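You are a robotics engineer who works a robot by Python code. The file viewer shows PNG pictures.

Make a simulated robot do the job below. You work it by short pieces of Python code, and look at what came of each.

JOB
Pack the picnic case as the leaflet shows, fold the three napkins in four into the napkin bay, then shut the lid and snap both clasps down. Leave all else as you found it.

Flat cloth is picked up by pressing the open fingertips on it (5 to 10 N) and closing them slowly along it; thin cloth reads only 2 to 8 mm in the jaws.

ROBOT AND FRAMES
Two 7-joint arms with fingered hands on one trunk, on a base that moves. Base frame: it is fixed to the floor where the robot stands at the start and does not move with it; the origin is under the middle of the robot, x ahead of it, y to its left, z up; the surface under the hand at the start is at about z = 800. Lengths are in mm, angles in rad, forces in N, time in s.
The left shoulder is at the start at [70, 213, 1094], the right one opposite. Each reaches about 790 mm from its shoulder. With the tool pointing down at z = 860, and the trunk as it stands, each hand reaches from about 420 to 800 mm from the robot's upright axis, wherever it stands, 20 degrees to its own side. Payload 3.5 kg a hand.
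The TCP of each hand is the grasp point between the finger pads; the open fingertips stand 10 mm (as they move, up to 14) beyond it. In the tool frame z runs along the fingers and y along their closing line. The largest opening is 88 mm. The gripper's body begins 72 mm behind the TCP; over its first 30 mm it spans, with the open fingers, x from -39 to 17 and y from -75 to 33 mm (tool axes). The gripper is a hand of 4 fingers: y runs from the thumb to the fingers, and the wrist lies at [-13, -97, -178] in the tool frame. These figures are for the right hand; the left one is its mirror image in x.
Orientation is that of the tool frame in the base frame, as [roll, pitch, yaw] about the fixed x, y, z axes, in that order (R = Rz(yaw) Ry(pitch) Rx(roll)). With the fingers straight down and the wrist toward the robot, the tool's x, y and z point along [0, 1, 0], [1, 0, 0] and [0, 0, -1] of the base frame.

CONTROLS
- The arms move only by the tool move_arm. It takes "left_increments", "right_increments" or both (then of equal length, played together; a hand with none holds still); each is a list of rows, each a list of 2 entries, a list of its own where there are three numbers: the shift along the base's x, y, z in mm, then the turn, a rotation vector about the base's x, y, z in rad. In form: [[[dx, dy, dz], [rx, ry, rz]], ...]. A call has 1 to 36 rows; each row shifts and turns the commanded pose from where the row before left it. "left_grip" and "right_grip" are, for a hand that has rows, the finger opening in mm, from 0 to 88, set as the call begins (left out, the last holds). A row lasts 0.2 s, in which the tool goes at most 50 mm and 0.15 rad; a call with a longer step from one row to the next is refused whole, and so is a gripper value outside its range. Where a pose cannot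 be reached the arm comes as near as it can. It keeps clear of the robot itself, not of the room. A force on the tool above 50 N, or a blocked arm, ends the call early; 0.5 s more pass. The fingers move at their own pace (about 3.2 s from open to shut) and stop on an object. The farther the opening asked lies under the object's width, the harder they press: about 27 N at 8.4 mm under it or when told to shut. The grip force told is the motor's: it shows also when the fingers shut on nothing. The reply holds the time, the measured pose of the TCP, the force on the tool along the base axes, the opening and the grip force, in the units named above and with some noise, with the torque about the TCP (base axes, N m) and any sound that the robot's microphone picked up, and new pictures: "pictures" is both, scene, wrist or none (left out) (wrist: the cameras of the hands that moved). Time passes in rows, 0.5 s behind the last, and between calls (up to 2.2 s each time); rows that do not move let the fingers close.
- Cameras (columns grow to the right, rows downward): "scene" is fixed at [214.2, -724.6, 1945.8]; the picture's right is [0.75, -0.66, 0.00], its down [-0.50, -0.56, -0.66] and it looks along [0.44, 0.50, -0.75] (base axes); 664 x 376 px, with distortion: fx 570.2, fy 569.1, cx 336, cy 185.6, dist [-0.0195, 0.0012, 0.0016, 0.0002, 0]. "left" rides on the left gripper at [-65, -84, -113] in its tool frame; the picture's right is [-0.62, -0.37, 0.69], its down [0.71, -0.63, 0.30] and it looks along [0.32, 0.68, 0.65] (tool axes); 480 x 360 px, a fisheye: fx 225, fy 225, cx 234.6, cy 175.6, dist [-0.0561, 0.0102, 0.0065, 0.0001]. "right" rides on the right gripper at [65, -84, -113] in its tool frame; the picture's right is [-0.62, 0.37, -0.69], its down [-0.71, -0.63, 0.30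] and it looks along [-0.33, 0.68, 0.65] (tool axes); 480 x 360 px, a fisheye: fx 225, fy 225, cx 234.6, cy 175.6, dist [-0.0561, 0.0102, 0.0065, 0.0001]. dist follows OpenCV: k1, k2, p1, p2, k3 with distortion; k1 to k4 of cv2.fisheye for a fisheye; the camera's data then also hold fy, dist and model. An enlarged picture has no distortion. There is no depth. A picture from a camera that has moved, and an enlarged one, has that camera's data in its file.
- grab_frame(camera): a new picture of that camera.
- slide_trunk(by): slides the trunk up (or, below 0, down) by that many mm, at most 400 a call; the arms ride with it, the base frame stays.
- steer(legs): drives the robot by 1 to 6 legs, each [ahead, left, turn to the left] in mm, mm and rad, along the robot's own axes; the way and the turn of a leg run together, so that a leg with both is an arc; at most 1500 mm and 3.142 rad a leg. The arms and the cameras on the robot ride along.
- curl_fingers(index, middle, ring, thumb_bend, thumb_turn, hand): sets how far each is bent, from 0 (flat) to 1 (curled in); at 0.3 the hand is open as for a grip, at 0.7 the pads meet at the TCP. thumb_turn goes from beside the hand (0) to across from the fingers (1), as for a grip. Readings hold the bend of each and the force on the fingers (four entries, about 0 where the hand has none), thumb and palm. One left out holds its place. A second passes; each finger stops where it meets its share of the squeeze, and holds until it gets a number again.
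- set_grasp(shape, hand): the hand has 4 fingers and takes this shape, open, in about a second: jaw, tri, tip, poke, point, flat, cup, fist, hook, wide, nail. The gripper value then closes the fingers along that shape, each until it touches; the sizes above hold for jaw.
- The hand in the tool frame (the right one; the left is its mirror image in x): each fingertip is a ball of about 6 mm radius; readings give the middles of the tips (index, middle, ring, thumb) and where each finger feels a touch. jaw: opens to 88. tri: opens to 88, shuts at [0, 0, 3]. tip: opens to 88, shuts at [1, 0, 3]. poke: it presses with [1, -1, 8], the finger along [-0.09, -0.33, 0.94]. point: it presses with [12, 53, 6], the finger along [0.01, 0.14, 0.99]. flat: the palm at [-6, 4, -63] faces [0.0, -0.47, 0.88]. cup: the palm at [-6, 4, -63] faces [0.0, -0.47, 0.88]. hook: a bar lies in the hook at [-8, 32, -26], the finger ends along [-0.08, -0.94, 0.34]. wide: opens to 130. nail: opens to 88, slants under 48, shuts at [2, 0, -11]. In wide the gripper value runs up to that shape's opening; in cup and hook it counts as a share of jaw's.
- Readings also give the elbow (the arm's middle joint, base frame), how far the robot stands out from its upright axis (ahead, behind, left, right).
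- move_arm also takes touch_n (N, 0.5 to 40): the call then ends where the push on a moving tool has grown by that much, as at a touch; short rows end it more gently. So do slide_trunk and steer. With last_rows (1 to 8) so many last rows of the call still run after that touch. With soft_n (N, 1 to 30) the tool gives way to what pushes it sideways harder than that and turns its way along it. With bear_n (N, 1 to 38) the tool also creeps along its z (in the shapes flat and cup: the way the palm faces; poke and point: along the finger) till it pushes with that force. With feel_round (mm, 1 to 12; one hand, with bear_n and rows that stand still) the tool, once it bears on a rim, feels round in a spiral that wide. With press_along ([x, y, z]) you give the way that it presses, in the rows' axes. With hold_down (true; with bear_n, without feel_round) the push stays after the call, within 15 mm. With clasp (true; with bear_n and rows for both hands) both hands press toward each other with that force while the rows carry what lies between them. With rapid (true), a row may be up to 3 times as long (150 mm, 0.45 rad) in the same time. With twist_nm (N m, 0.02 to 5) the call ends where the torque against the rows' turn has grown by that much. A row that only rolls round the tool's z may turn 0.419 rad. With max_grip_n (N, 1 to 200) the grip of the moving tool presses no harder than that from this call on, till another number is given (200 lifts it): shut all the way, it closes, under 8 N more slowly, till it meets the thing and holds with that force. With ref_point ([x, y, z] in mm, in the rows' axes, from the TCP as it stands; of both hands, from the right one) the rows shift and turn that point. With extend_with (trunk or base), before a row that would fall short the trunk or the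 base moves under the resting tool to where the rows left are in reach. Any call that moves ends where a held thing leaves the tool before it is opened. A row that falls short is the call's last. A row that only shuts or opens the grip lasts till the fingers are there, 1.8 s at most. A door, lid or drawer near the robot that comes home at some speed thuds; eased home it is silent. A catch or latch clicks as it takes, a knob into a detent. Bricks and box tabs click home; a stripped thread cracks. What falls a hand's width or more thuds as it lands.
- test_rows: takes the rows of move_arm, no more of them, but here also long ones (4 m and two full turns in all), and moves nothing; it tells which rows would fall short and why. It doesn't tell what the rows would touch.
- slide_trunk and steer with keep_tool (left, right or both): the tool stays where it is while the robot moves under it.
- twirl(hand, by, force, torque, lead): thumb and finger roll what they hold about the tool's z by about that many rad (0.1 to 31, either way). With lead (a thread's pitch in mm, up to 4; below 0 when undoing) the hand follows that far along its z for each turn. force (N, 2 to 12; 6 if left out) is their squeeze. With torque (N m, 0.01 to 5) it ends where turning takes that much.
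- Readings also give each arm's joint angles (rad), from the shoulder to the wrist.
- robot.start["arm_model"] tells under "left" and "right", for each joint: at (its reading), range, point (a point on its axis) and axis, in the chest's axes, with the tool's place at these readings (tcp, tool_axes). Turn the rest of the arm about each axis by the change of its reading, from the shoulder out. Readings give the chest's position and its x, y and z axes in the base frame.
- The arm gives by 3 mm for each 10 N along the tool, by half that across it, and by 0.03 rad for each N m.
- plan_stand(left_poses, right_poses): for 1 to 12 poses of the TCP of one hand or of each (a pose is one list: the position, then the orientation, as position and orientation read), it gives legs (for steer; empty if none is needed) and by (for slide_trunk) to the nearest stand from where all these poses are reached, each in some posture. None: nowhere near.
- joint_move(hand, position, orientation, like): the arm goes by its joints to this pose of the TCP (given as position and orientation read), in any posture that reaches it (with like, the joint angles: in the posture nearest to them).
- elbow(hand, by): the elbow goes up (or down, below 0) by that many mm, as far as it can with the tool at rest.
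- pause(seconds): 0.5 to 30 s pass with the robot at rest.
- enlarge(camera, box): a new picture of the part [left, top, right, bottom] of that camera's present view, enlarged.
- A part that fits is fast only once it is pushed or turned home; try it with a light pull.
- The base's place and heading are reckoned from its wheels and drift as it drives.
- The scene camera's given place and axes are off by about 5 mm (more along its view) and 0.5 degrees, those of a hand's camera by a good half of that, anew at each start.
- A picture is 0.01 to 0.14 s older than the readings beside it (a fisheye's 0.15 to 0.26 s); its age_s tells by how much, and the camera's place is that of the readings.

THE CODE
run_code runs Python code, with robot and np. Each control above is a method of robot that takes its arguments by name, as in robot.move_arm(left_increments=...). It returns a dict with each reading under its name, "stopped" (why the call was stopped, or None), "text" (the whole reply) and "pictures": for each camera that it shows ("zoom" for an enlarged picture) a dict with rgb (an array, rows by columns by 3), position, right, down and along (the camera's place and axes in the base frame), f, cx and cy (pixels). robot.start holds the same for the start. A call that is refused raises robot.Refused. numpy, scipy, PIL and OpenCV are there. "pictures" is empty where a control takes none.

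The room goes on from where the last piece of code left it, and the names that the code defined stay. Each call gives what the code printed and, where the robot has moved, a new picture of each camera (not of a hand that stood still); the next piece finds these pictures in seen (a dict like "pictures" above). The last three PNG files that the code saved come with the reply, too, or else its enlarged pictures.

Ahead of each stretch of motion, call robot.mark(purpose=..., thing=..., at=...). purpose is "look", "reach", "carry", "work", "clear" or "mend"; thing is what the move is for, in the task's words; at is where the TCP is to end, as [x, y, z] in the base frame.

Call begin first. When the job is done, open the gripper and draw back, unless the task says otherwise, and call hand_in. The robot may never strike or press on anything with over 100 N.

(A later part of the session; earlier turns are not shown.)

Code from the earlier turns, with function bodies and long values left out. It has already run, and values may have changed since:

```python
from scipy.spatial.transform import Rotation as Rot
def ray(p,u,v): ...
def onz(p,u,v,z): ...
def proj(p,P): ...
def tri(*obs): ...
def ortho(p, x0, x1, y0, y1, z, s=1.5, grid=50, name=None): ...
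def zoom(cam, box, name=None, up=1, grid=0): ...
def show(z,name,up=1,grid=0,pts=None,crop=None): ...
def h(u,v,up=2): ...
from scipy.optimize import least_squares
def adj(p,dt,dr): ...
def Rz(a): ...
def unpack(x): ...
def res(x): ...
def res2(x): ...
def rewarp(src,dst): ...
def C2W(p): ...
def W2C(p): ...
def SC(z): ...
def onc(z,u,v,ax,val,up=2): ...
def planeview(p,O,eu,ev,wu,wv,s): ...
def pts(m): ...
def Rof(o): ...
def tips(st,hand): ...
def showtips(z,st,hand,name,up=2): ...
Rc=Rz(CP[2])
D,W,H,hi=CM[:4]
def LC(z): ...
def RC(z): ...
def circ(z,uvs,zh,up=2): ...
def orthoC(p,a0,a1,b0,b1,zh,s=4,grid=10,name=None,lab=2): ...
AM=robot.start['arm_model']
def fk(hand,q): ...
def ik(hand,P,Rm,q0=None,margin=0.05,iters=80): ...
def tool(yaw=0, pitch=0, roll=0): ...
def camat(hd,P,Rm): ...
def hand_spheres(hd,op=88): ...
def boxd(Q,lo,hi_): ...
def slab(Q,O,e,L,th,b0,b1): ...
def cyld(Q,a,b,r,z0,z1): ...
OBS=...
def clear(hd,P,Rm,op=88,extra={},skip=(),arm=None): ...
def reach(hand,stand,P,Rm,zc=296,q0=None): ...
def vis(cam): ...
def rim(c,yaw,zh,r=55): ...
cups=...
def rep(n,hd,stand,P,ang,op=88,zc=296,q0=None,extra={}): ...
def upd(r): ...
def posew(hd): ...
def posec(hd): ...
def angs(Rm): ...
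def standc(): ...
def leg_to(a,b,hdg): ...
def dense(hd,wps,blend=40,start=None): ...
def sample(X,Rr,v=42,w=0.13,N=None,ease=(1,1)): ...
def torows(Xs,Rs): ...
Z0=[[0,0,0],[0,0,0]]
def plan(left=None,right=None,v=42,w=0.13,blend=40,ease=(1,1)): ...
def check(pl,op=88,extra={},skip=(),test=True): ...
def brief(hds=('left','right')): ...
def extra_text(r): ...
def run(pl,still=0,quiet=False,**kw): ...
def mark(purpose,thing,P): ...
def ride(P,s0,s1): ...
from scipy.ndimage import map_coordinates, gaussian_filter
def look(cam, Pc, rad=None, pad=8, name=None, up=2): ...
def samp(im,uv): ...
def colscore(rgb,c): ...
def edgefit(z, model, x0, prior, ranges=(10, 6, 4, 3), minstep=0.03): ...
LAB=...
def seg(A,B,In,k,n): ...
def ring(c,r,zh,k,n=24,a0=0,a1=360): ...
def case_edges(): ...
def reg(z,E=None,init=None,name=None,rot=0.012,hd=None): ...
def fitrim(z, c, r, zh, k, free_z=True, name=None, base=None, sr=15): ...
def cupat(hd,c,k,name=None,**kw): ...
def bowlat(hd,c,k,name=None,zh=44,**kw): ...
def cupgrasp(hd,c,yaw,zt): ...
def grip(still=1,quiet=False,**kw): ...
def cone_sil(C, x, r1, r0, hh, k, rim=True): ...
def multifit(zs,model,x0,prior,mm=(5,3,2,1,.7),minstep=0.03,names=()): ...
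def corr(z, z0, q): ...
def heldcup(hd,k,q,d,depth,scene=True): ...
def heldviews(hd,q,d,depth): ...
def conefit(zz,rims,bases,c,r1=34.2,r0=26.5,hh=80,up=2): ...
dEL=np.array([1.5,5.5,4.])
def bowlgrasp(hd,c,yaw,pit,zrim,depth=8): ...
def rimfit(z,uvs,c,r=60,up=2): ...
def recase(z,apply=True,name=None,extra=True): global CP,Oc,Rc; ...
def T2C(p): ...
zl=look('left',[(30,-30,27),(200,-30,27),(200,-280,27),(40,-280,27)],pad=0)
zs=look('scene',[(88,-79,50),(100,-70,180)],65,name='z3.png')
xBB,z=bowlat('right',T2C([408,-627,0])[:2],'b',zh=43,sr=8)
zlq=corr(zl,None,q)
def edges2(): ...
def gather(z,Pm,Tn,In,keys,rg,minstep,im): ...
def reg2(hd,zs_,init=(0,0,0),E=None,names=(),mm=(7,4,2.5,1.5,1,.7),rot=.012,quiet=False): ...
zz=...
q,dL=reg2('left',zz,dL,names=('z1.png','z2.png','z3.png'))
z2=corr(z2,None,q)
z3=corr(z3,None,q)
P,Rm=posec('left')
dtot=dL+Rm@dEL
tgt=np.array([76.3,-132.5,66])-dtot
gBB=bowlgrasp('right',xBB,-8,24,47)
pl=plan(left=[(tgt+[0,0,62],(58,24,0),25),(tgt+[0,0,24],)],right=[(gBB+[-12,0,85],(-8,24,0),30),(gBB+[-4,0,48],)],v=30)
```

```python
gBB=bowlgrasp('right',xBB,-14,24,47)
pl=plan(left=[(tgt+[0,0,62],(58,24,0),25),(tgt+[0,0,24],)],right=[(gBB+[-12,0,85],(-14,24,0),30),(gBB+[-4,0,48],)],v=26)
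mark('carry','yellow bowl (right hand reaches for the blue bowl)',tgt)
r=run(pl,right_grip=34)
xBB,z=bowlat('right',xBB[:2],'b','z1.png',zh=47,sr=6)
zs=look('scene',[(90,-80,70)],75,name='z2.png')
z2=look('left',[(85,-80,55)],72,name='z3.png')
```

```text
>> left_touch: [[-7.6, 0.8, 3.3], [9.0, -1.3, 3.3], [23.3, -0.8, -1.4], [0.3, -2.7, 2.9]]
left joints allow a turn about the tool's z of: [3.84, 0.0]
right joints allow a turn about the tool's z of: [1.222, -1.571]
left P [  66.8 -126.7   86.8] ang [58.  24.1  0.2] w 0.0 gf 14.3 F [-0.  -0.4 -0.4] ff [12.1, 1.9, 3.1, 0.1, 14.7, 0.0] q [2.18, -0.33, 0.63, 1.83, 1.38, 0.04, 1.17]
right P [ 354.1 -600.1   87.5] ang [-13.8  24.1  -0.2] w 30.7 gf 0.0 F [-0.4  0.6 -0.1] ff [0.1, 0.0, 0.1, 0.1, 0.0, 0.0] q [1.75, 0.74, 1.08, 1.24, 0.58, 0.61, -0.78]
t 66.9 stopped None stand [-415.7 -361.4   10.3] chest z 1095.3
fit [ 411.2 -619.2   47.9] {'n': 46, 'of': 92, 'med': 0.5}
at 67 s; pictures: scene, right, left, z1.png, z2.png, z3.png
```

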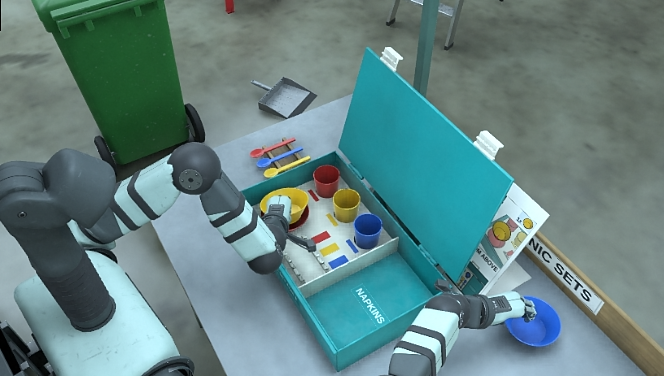

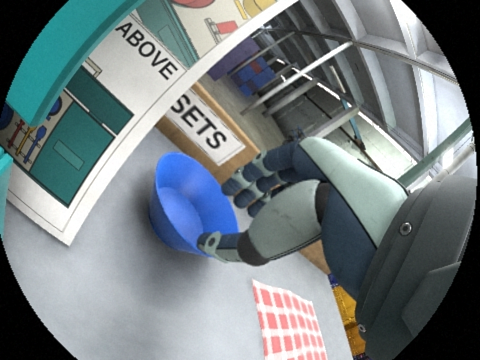

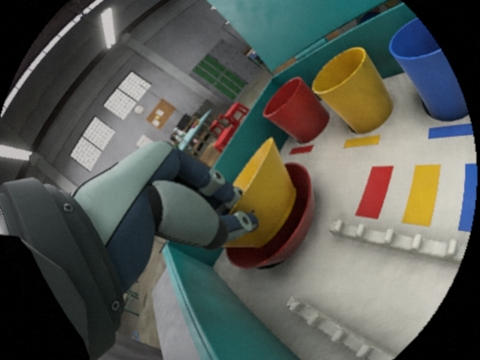

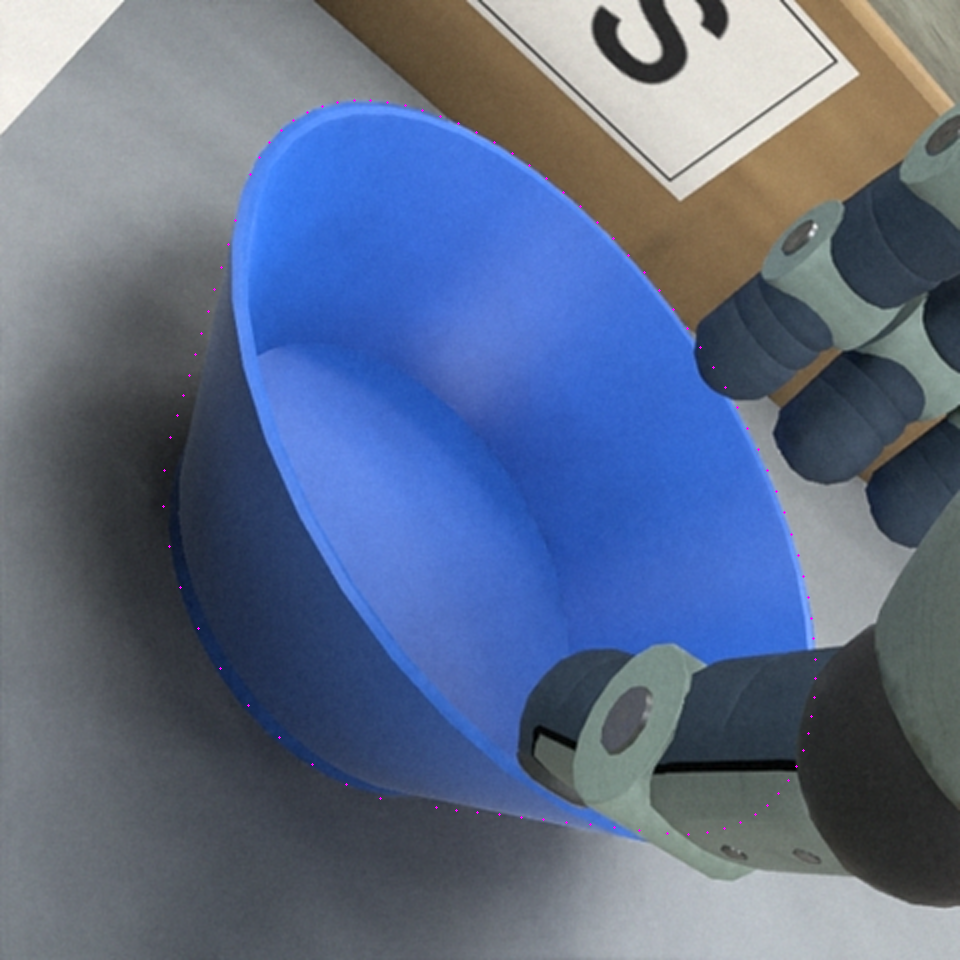

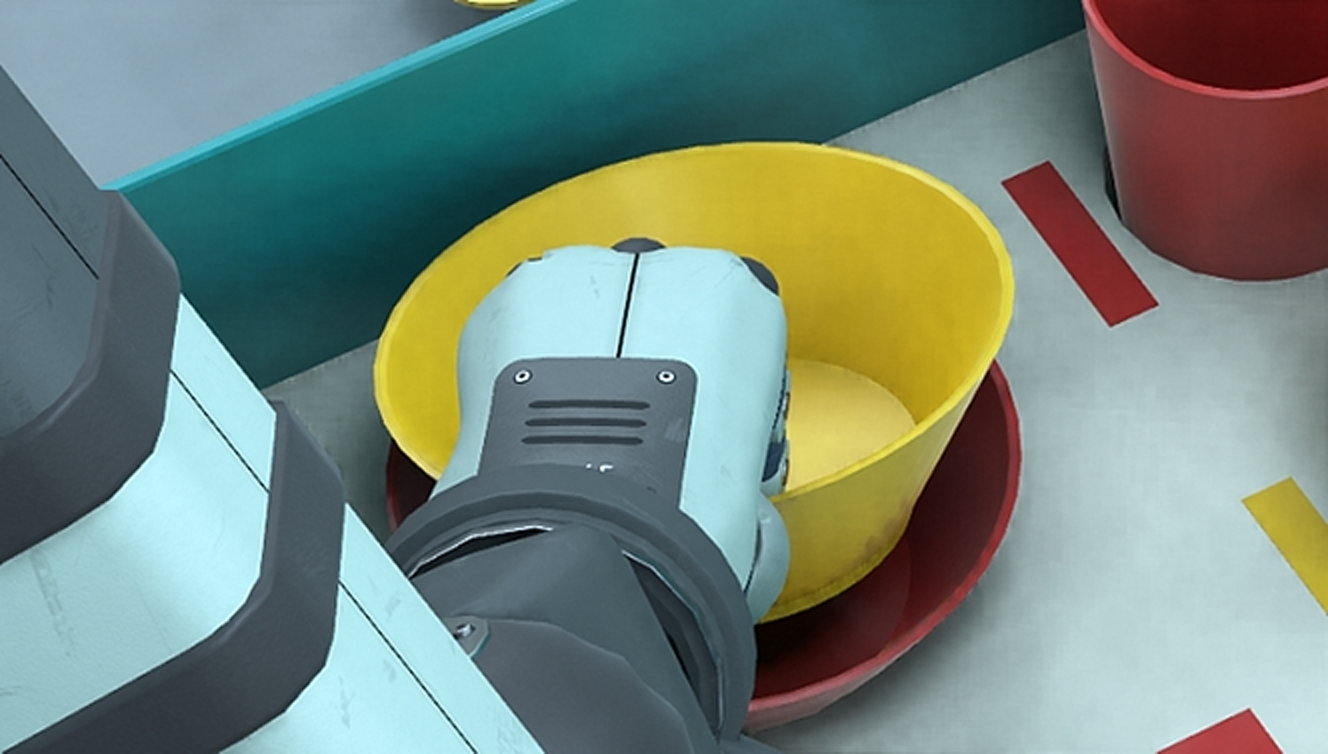

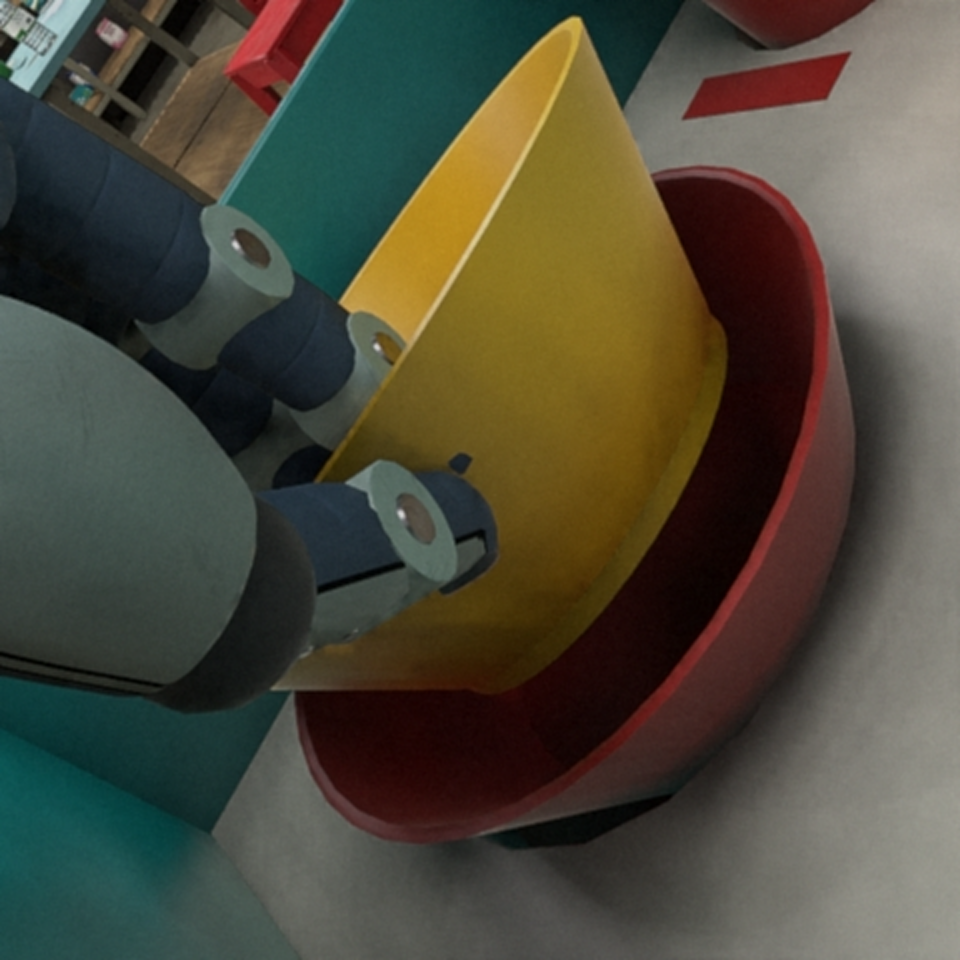

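```python
P,Rm=posec('left')
gBB=bowlgrasp('right',xBB,-14,24,xBB[2],9)+tool(-14,24)[:,0]*4
pl=plan(left=[(P+[0,0,-25],)],right=[(gBB+[-5,1,20],(-14,24,0),10),(gBB,)],v=9)
mark('carry','yellow bowl',P+[0,0,-25])
r=run(pl,touch_n=3)
z2=look('left',[(85,-80,55)],66,name='z3.png')
```

```text
>> left_touch: [[-7.7, 0.2, 4.2], [9.4, -1.4, 2.8], [24.9, 0.2, 0.5], [-0.4, -2.9, 1.6]]
left joints allow a turn about the tool's z of: [3.84, 0.0]
right joints allow a turn about the tool's z of: [1.047, -1.396]
left P [  66.5 -126.9   61.9] ang [58.  24.1  0.2] w 0.0 gf 14.0 F [ 0.  -0.1 -0.3] ff [12.0, 1.7, 2.9, 0.0, 14.0, 0.0] q [2.1, -0.36, 0.59, 1.79, 1.37, 0.06, 1.21]
right P [ 361.  -598.3   39.1] ang [-14.   24.1   0.3] w 30.7 gf 0.0 F [ 0.   0.3 -0.5] ff [0.0, 0.1, 0.0, 0.0, 0.0, 0.1] q [1.63, 0.69, 1.06, 1.14, 0.45, 0.6, -0.8]
t 69.5 stopped None stand [-415.7 -361.4   10.3] chest z 1094.8
at 69 s; pictures: scene, right, left, z3.png
```

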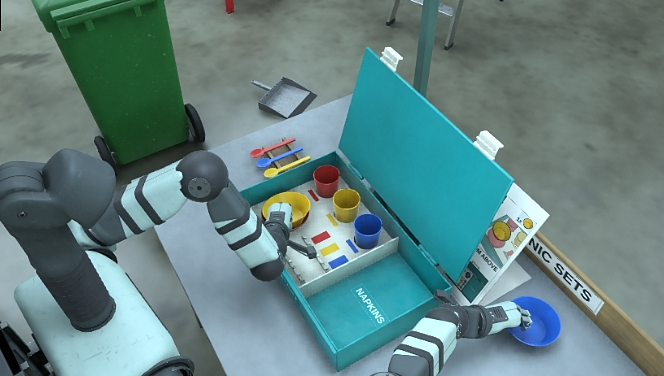

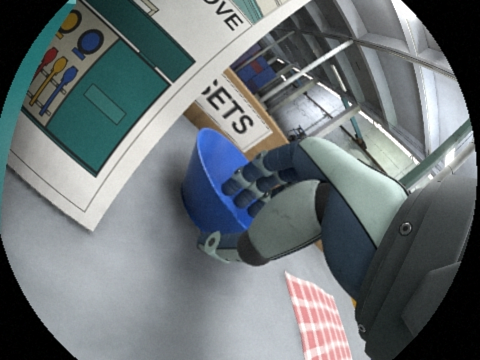

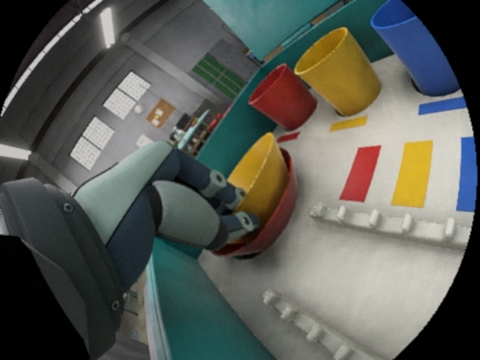

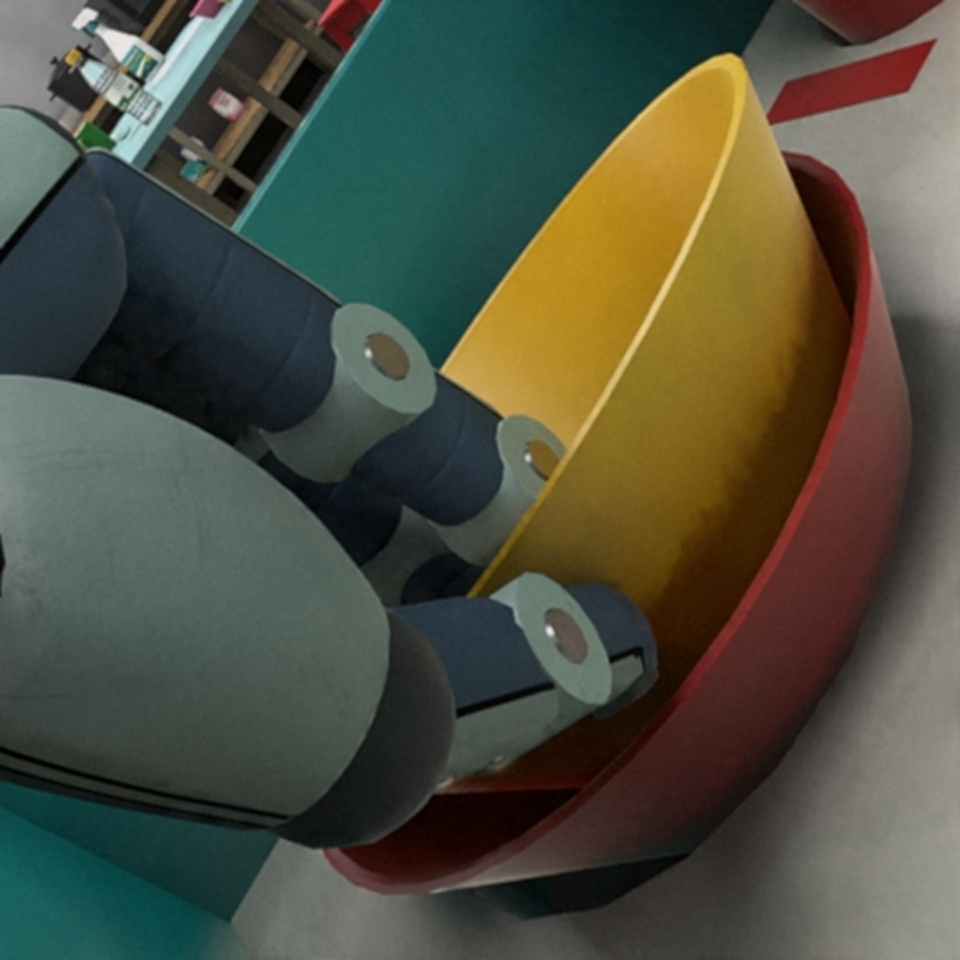

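```python
mark('clear','yellow bowl (right hand pinches the blue bowl)',posec('left')[0]+[0,0,5])
up=[[[0,0,1.5],[0,0,0]]]*3+[Z0]*4
r=upd(robot.move_arm(left_increments=up,right_increments=[Z0]*7,left_grip=14,right_grip=0,max_grip_n=14)); extra_text(r); brief()
z2=look('left',[(85,-80,55)],66,name='z3.png')
zs=look('scene',[(90,-80,70)],75,name='z2.png')
```

```text
>> right_touch: [[7.0, 1.1, 4.4], [-8.0, -1.1, 3.9], [-24.9, -0.5, 1.9], [-0.1, -1.8, 2.0]]
left joints allow a turn about the tool's z of: [3.84, 0.0]
right joints allow a turn about the tool's z of: [1.047, -1.396]
left P [  66.3 -126.4   66.6] ang [58.  24.1  0.2] w 17.8 gf 0.1 F [-0.  -0.5 -0.4] ff [0.1, 0.0, 0.0, 0.1, 0.1, 0.0] q [2.12, -0.35, 0.6, 1.8, 1.38, 0.06, 1.2]
right P [ 361.  -598.3   39.5] ang [-14.   24.2   0.3] w 0.0 gf 10.0 F [0.2 0.5 0.1] ff [6.5, 1.0, 2.7, 0.1, 9.3, 0.0] q [1.63, 0.69, 1.06, 1.14, 0.45, 0.6, -0.8]
t 71.3 stopped None stand [-415.7 -361.4   10.3] chest z 1094.9
at 71 s; pictures: scene, right, left, z3.png, z2.png
```

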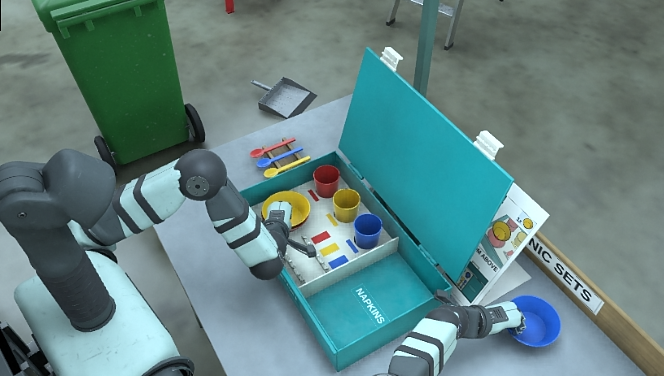

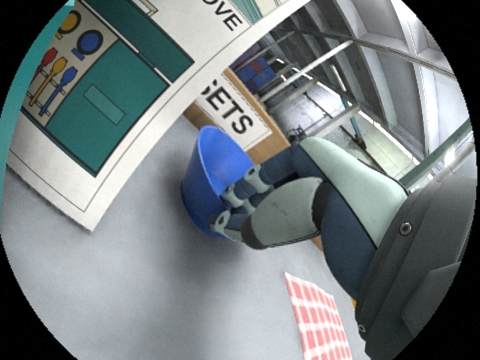

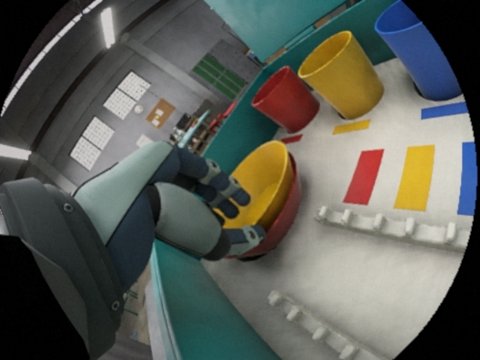

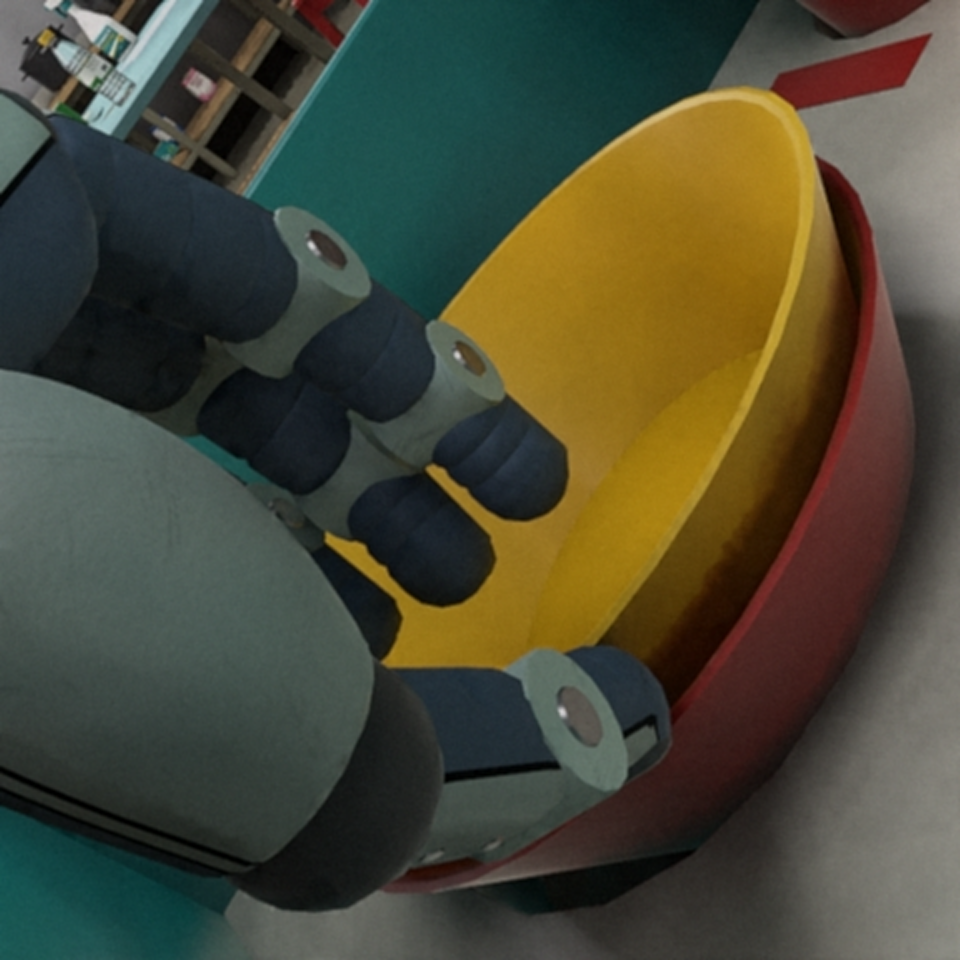

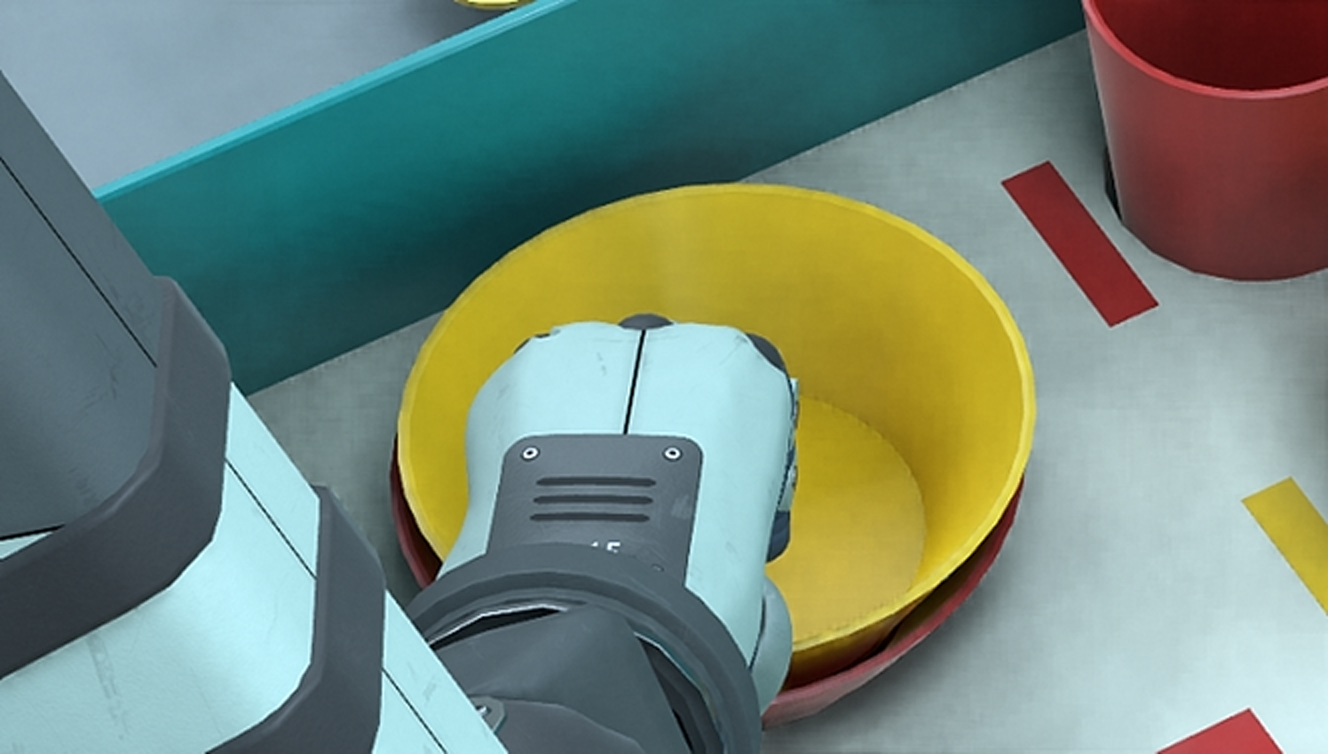

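```python
SPK={'y':T2C([190,66,27]),'b':T2C([190,111,27]),'r':T2C([190,155,27])}; SPL={'r':(68,-182.2,38),'y':(68,-224.3,38),'b':(68,-266.3,38)}
def margin(hd,q):
    lo,hi_=np.array(AM[hd]['range']).T; return np.minimum(q-lo,hi_-q).min()
qa=np.array([2.0,-0.2,0.6,1.5,1.3,-0.3,1.3]); qb=np.array([1.9,0.5,0.7,1.4,0.1,-0.7,-1.7])
res_=[]
for a_ in(-410,):
  for b_ in(-150,-225,-300,-375):
    for hd_ in(-25,-15,-5,5,15):
      for roll in(0,-15,-25):
        st=(a_,b_,hd_); es=[]
        for k in 'yr':
            q,e,er,_=reach('left',st,SPK[k],tool(90,0,roll),q0=qa); es.append((round(e+300*er),round(q[3],2),round(q[4],2)))
        for k in 'rb':
            q,e,er,_=reach('left',st,SPL[k],tool(-90,0,roll),q0=qb); es.append((round(e+300*er),round(q[3],2),round(q[5],2)))
        res_.append((sum(x[0] for x in es),st,roll,[tuple(float(v) for v in x) for x in es]))
res_.sort(key=lambda x:x[0])
for x in res_[:22]: print(x)
print(tool(90,0,-20)[:,2])
```

```text
(0, (-410, -150, -25), 0, [(0.0, 1.47, 1.23), (0.0, 1.49, 1.17), (0.0, 2.01, -0.2), (0.0, 1.87, -0.16)])
(0, (-410, -150, -25), -15, [(0.0, 1.73, 1.2), (0.0, 1.74, 1.13), (0.0, 1.81, -0.53), (0.0, 1.67, -0.49)])
(0, (-410, -150, -25), -25, [(0.0, 1.85, 1.2), (0.0, 1.86, 1.11), (0.0, 1.67, -0.73), (0.0, 1.53, -0.69)])
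(0, (-410, -150, -15), 0, [(0.0, 1.25, 1.23), (0.0, 1.3, 1.15), (0.0, 1.85, -0.28), (0.0, 1.69, -0.25)])
(0, (-410, -150, -15), -15, [(0.0, 1.54, 1.18), (0.0, 1.59, 1.1), (0.0, 1.64, -0.61), (0.0, 1.47, -0.59)])
(0, (-410, -150, -15), -25, [(0.0, 1.68, 1.18), (0.0, 1.73, 1.08), (0.0, 1.48, -0.82), (0.0, 1.31, -0.8)])
(0, (-410, -150, -5), 0, [(0.0, 0.91, 1.25), (0.0, 1.03, 1.16), (0.0, 1.67, -0.37), (0.0, 1.49, -0.37)])
(0, (-410, -150, -5), -15, [(0.0, 1.31, 1.18), (0.0, 1.39, 1.08), (0.0, 1.43, -0.71), (0.0, 1.24, -0.71)])
(0, (-410, -150, -5), -25, [(0.0, 1.47, 1.16), (0.0, 1.55, 1.05), (0.0, 1.25, -0.94), (0.0, 1.03, -0.95)])
(0, (-410, -150, 5), -15, [(0.0, 0.99, 1.18), (0.0, 1.12, 1.08), (0.0, 1.19, -0.85), (0.0, 0.94, -0.88)])
(0, (-410, -150, 5), -25, [(0.0, 1.22, 1.15), (0.0, 1.32, 1.04), (0.0, 0.95, -1.1), (0.0, 0.61, -1.18)])
(0, (-410, -225, -25), 0, [(0.0, 1.49, 1.18), (0.0, 1.41, 1.1), (0.0, 2.07, -0.29), (0.0, 2.0, -0.19)])
(0, (-410, -225, -25), -15, [(0.0, 1.74, 1.14), (0.0, 1.67, 1.06), (0.0, 1.86, -0.6), (0.0, 1.8, -0.52)])
(0, (-410, -225, -25), -25, [(0.0, 1.87, 1.13), (0.0, 1.79, 1.01), (0.0, 1.72, -0.81), (0.0, 1.65, -0.73)])
(0, (-410, -225, -15), 0, [(0.0, 1.3, 1.16), (0.0, 1.26, 1.08), (0.0, 1.93, -0.35), (0.0, 1.84, -0.27)])
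(0, (-410, -225, -15), -15, [(0.0, 1.59, 1.11), (0.0, 1.54, 1.01), (0.0, 1.71, -0.67), (0.0, 1.62, -0.6)])
(0, (-410, -225, -15), -25, [(0.0, 1.72, 1.09), (0.0, 1.68, 0.97), (0.0, 1.56, -0.88), (0.0, 1.47, -0.82)])
(0, (-410, -225, -5), 0, [(0.0, 1.02, 1.17), (0.0, 1.01, 1.08), (0.0, 1.76, -0.43), (0.0, 1.66, -0.37)])
(0, (-410, -225, -5), -15, [(0.0, 1.38, 1.1), (0.0, 1.37, 0.99), (0.0, 1.53, -0.76), (0.0, 1.42, -0.71)])
(0, (-410, -225, -5), -25, [(0.0, 1.54, 1.07), (0.0, 1.53, 0.95), (0.0, 1.35, -0.98), (0.0, 1.23, -0.94)])
(0, (-410, -225, 5), 0, [(0.0, 0.55, 1.16), (0.0, 0.57, 1.07), (0.0, 1.57, -0.53), (0.0, 1.45, -0.49)])
(0, (-410, -225, 5), -15, [(0.0, 1.11, 1.1), (0.0, 1.12, 0.99), (0.0, 1.3, -0.88), (0.0, 1.17, -0.85)])
[ 0.3 -0.  -0.9]
at 71 s; pictures: none, as the robot has not moved
```

```python
SC_=(-410,-230,-12)
PL,RmL=posec('left'); PR,RmR=posec('right')
pl_=ride((185,60,150),SC_,standc()); yl=90+standc()[2]-SC_[2]; print(pl_,yl)
pBB=np.array([91.5,-82.8,112])-52*np.array([np.cos(np.radians(64)),np.sin(np.radians(64)),0])-[5,-4,-2]
pl=plan(left=[(PL-RmL[:,2]*22,None,10),(PL+[-10,10,115],(62,18,0),60),(pl_+[0,0,15],(yl,0,0))],
        right=[(PR+[-5,-5,70],None,35),((190,-580,185),(10,24,0),90),(pBB+[0,-30,75],(72,24,0),55),(pBB,)],v=42)
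check(pl,op=16,extra=cups)
Xs,Rs=pl['right']; cb=Xs+Rs.apply([-8,50,18]); print(np.c_[cb,OBS['lid'](cb)-60,OBS['leaf'](cb)-60,np.linalg.norm(pl['left'][0]-Xs,axis=1)].round())
```

```text
[ 25.  132.6 150. ] 112.28168210814795
left rows 19 ikerr 0 [2.23, 0.25, 0.31, 1.21, 1.41, -0.53, 0.69] {'front': (18, 2, 1), 'table': (64, 0, 1), 'leftw': (67, 0, 12), 'div': (69, 23, 1)}
right rows 19 ikerr 0 [1.75, 0.26, 1.22, 1.65, 0.24, 0.2, -1.28] {'rightw': (20, 23, 1), 'back': (26, 23, 1), 'lid': (32, 23, 1), 'table': (48, 0, 1)}
every row is in reach
left fingertips at the last pose, as now bent (base frame): [[688.0, 278.0, 960.0], [674.0, 275.0, 960.0], [661.0, 272.0, 963.0], [689.0, 247.0, 961.0]]
right fingertips at the last pose, as now bent (base frame): [[676.0, 10.0, 910.0], [688.0, 3.0, 911.0], [700.0, -4.0, 912.0], [676.0, 0.0, 906.0]]
[[ 410. -619.   44.  118.   41.  557.]
 [ 409. -620.   66.  113.   36.  555.]
 [ 399. -622.  107.  102.   31.  552.]
 [ 368. -613.  131.   77.   25.  537.]
 [ 332. -603.  148.   57.   37.  520.]
 [ 295. -590.  165.   44.   61.  511.]
 [ 261. -564.  178.   35.   86.  494.]
 [ 235. -526.  187.   33.  109.  471.]
 [ 217. -482.  190.   42.  126.  447.]
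 [ 203. -437.  190.   55.  138.  424.]
 [ 189. -392.  190.   69.  150.  402.]
 [ 175. -347.  191.   83.  163.  380.]
 [ 160. -302.  191.   98.  176.  357.]
 [ 144. -258.  192.  113.  189.  335.]
 [ 128. -214.  192.  128.  203.  313.]
 [ 112. -170.  192.  144.  217.  291.]
 [  96. -127.  188.  159.  229.  269.]
 [  88.  -96.  162.  160.  223.  257.]
 [  88.  -84.  133.  154.  209.  262.]
 [  88.  -78.  118.  152.  203.  266.]]
at 71 s; pictures: scene
```

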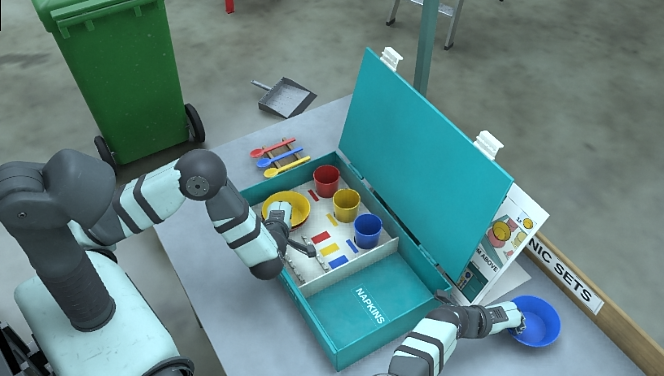

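```python
def plan2(left=None,right=None,v=42,w=0.13,blend=40,delay={},ease=(1,1)):
    out={hd:sample(*dense(hd,wp,blend),v,w,ease=ease) for hd,wp in(('left',left),('right',right)) if wp is not None}
    N=max(len(out[hd][0])+delay.get(hd,0) for hd in out)
    for hd in out:
        idx=np.clip(np.arange(N)-delay.get(hd,0),0,len(out[hd][0])-1); out[hd]=(out[hd][0][idx],out[hd][1][idx])
    return out
pl=plan2(left=[(PL-RmL[:,2]*22,None,10),(PL+[-10,10,115],(62,18,0),60),(pl_+[0,0,15],(yl,0,0))],
        right=[(PR+[-18,-10,60],None,35),((190,-590,185),(10,24,0),90),(pBB+[0,-30,75],(72,24,0),55),(pBB,)],v=42)
mark('carry','blue bowl',pBB-[0,0,35])
r=run(pl)
zs=look('scene',[(90,-80,85)],78,name='z2.png')
z2=look('right',[(85,-80,75)],75,name='z3.png')
zz=[look('right',[(110,-170,27),(195,-125,27),(160,-240,27)],pad=4),look('right',[(110,-200,27),(195,-265,27),(110,-278,27)],pad=4)]
q,dR=reg2('right',zz,(5,-4,-2),names=('z1.png',))
```

```text
>> right_touch: [[6.5, 0.9, 2.9], [-8.1, 0.2, 0.7], [-23.8, 0.1, -1.5], [0.1, -2.3, 2.8]]
left joints allow a turn about the tool's z of: [4.014, -1.222]
right joints allow a turn about the tool's z of: [1.745, -2.094]
left P [ 25.6 132.4 165. ] ang [112.2  -0.1  -0.2] w 15.4 gf 0.1 F [-0.1 -0.   0.2] ff [0.1, 0.0, 0.0, 0.0, 0.0, 0.0] q [2.31, 0.17, 0.13, 1.35, 1.2, -0.64, 0.83]
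right P [  64.8 -125.6  114.2] ang [71.9 23.5 -0.1] w 0.0 gf 9.9 F [-0.1  0.4 -0.5] ff [8.3, 0.7, 2.7, 0.0, 9.6, 0.1] q [1.75, 0.27, 1.24, 1.69, 0.27, 0.23, -1.28]
t 76.3 stopped None stand [-415.7 -361.4   10.3] chest z 1095.2
right true-told at TCP [ 4.5 -3.2 -3.4] rot [0.08, -0.21, -0.17] n 99 / 99 med 0.05
at 76 s; pictures: scene, right, left, z2.png, z3.png, z1.png
```

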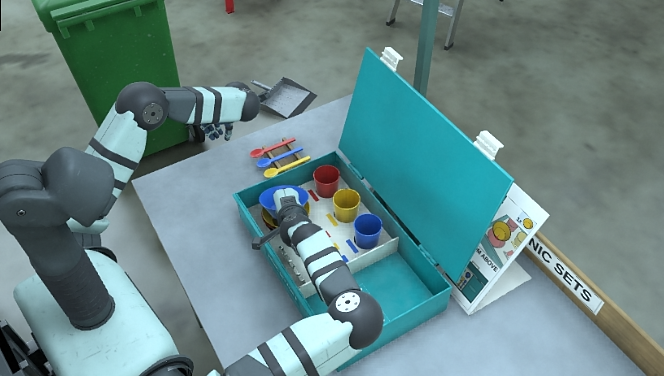

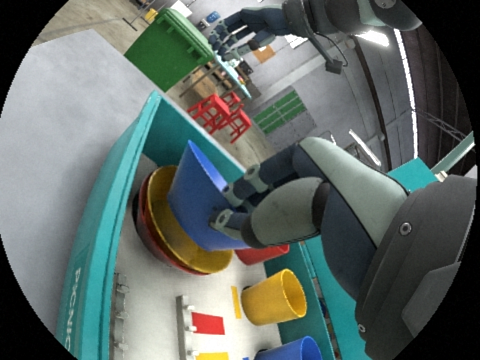

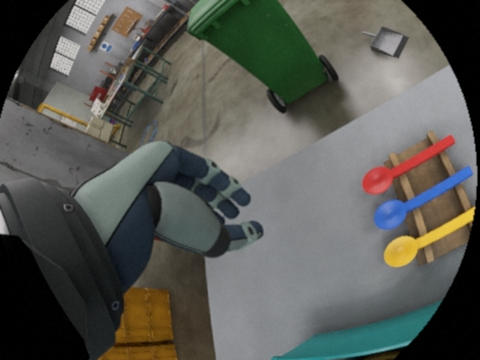

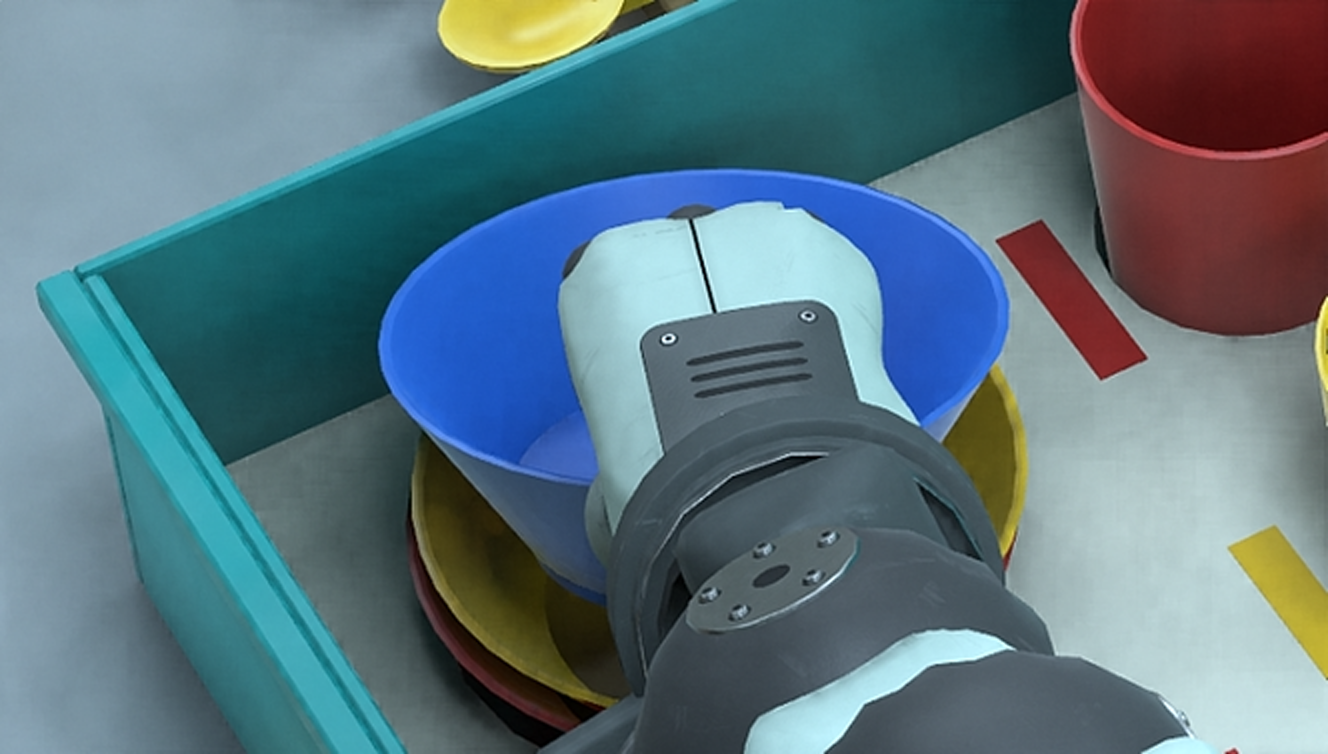

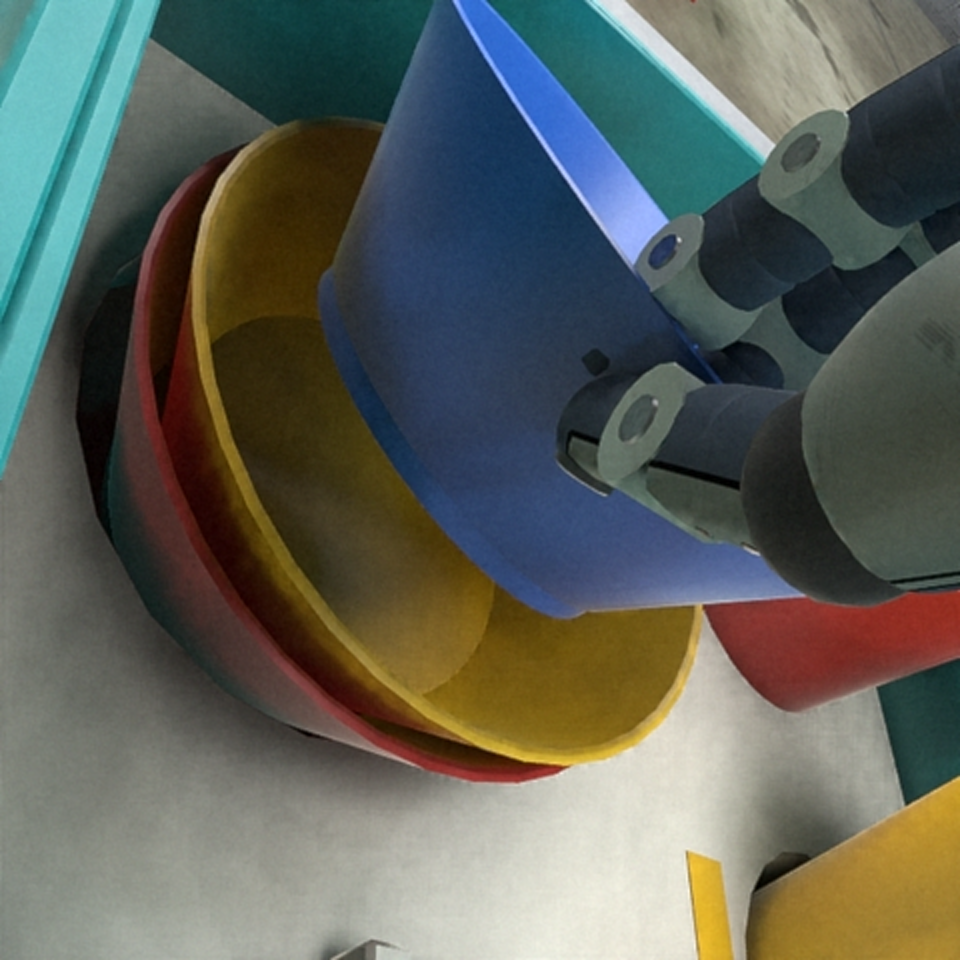

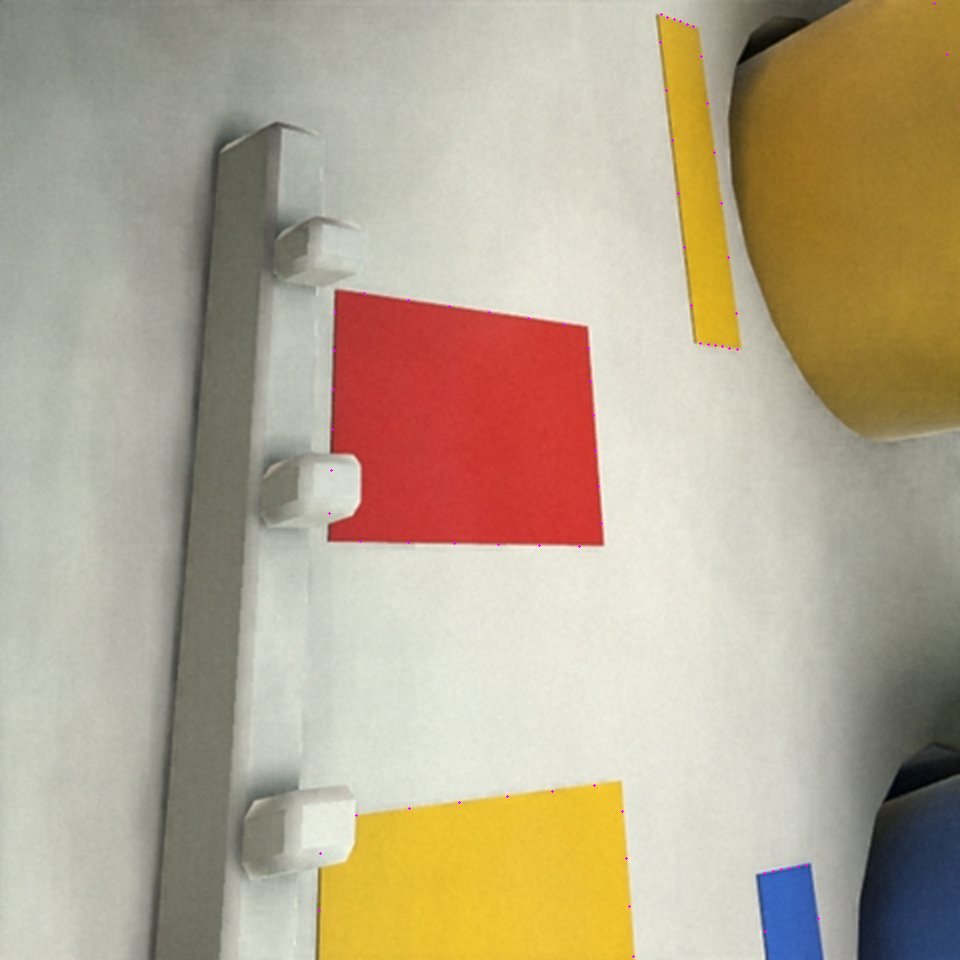

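```python
z2q=corr(z2,None,q); zrail=corr(zz[0],None,q)
print('yellow'); xy=conefit([zs,z2q],[[(411,490),(430,570),(500,655),(615,707),(1028,470),(1015,540),(997,365)],[(190,290),(210,195),(270,128),(375,122),(205,400),(270,550),(370,680),(470,745),(570,764),(660,725),(702,610)]],[[],[]],np.array([91,-82,17.]),r1=60,r0=37,hh=46)
print('red'); xr=conefit([zs,z2q],[[(406,515),(420,590),(480,675),(570,730)],[(135,300),(160,210),(235,148),(150,460),(230,615),(330,715),(500,783),(565,770)]],[[],[]],np.array([91,-82,3.]),r1=60,r0=37,hh=46)
print('blue'); xb=conefit([zs,z2q],[[(378,345),(410,270),(520,200),(720,168),(880,190),(980,250),(1009,320),(985,375),(925,428),(590,485),(480,456),(400,400)],[(452,0),(520,115),(635,275),(668,218),(570,100),(485,0)]],[[(560,585),(600,603)],[(318,300),(350,390),(430,515),(500,590),(565,618)]],np.array([85,-90,70.]),r1=60,r0=37,hh=46)
for n,uv,ax,val in[('rail bottom front L',(219,155),2,27),('rail bottom front',(157,955),2,27)]: print(n,onc(zrail,*uv,ax,val))
af=onc(zrail,157,955,2,27)[0]
print('top front',onc(zrail,270,127,0,af),onc(zrail,222,955,0,af)); zt_=onc(zrail,222,955,0,af)[2]
print('top back',onc(zrail,300,950,2,zt_),onc(zrail,320,135,2,zt_))
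for uv in[(275,240),(277,280),(262,475),(265,525),(243,810),(247,877)]: print('post foot',onc(zrail,*uv,2,zt_))
print(onc(zrail,290,815,0,af+.5),onc(zrail,303,480,0,af+.5))
```

```text
yellow
base [ 94.6 -82.6  13.4] tilt [0.6 0.1] top [ 94.7 -83.1  59.3] res [ 0.  -0.4 -0.3 -0.3 -0.2  0.2 -0.4  0.2  0.1  0.4 -0.1  0.  -0.1  0.6  0.1 -0.4  0.2  0.1]
red
base [ 94.4 -80.4   4.2] tilt [ 1.9 -1.5] top [ 93.2 -81.9  50.2] res [ 0.3 -0.3 -0.6 -0.3  0.1  0.7  0.1  0.4  0.1 -0.2  0.2  0.2]
blue
base [ 88.4 -98.9  68.8] tilt [-13.    3.5] top [ 91.2 -88.6 113.5] res [  0.4   0.2  -3.9 -11.4 -10.   -4.7  -0.3   0.5  -0.   -6.3  -5.   -1.7  -0.1  -1.9   3.4   1.2   0.2 -39.2 -22.4  -5.2   2.9   0.7  -0.3   0.   -3.3]
rail bottom front L [  95.2 -160.2   27. ]
rail bottom front [  95.3 -219.9   27. ]
top front [  95.3 -159.8   35.1] [  95.3 -220.7   35.1]
top back [ 103.8 -221.3   35.1] [ 102.8 -159.4   35.1]
post foot [  96.9 -170.4   35.1]
post foot [  97.5 -173.9   35.1]
post foot [  96.9 -190.    35.1]
post foot [  97.6 -193.7   35.1]
post foot [  96.7 -212.6   35.1]
post foot [  97.6 -216.6   35.1]
[  95.8 -213.7   41.9] [  95.8 -191.8   42. ]
at 76 s; pictures: none, as the robot has not moved
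```

```python
P,Rm=posec('right')
pl=plan(right=[(P+[3,2,-15],None,5),(P+[3.5,2.5,-36],)],v=9)
mark('carry','blue bowl',P+[3.5,2.5,-36])
r=run(pl,touch_n=3)
z2=look('right',[(85,-90,60)],66,name='z3.png')
```

```text
>> right_touch: [[6.3, 0.7, 4.4], [-8.1, -0.9, 1.8], [-23.3, 0.4, 0.6], [0.3, -2.3, 3.2]]
right joints allow a turn about the tool's z of: [1.745, -1.92]
right P [  67.8 -122.9   77.9] ang [71.9 23.6 -0.1] w 0.0 gf 9.8 F [ 0.   0.  -0.3] ff [8.0, 0.6, 2.1, 0.0, 9.3, 0.0] q [1.68, 0.24, 1.19, 1.64, 0.19, 0.24, -1.34]
t 78.3 stopped None stand [-415.7 -361.4   10.3] chest z 1095.2
at 78 s; pictures: scene, right, z3.png
```

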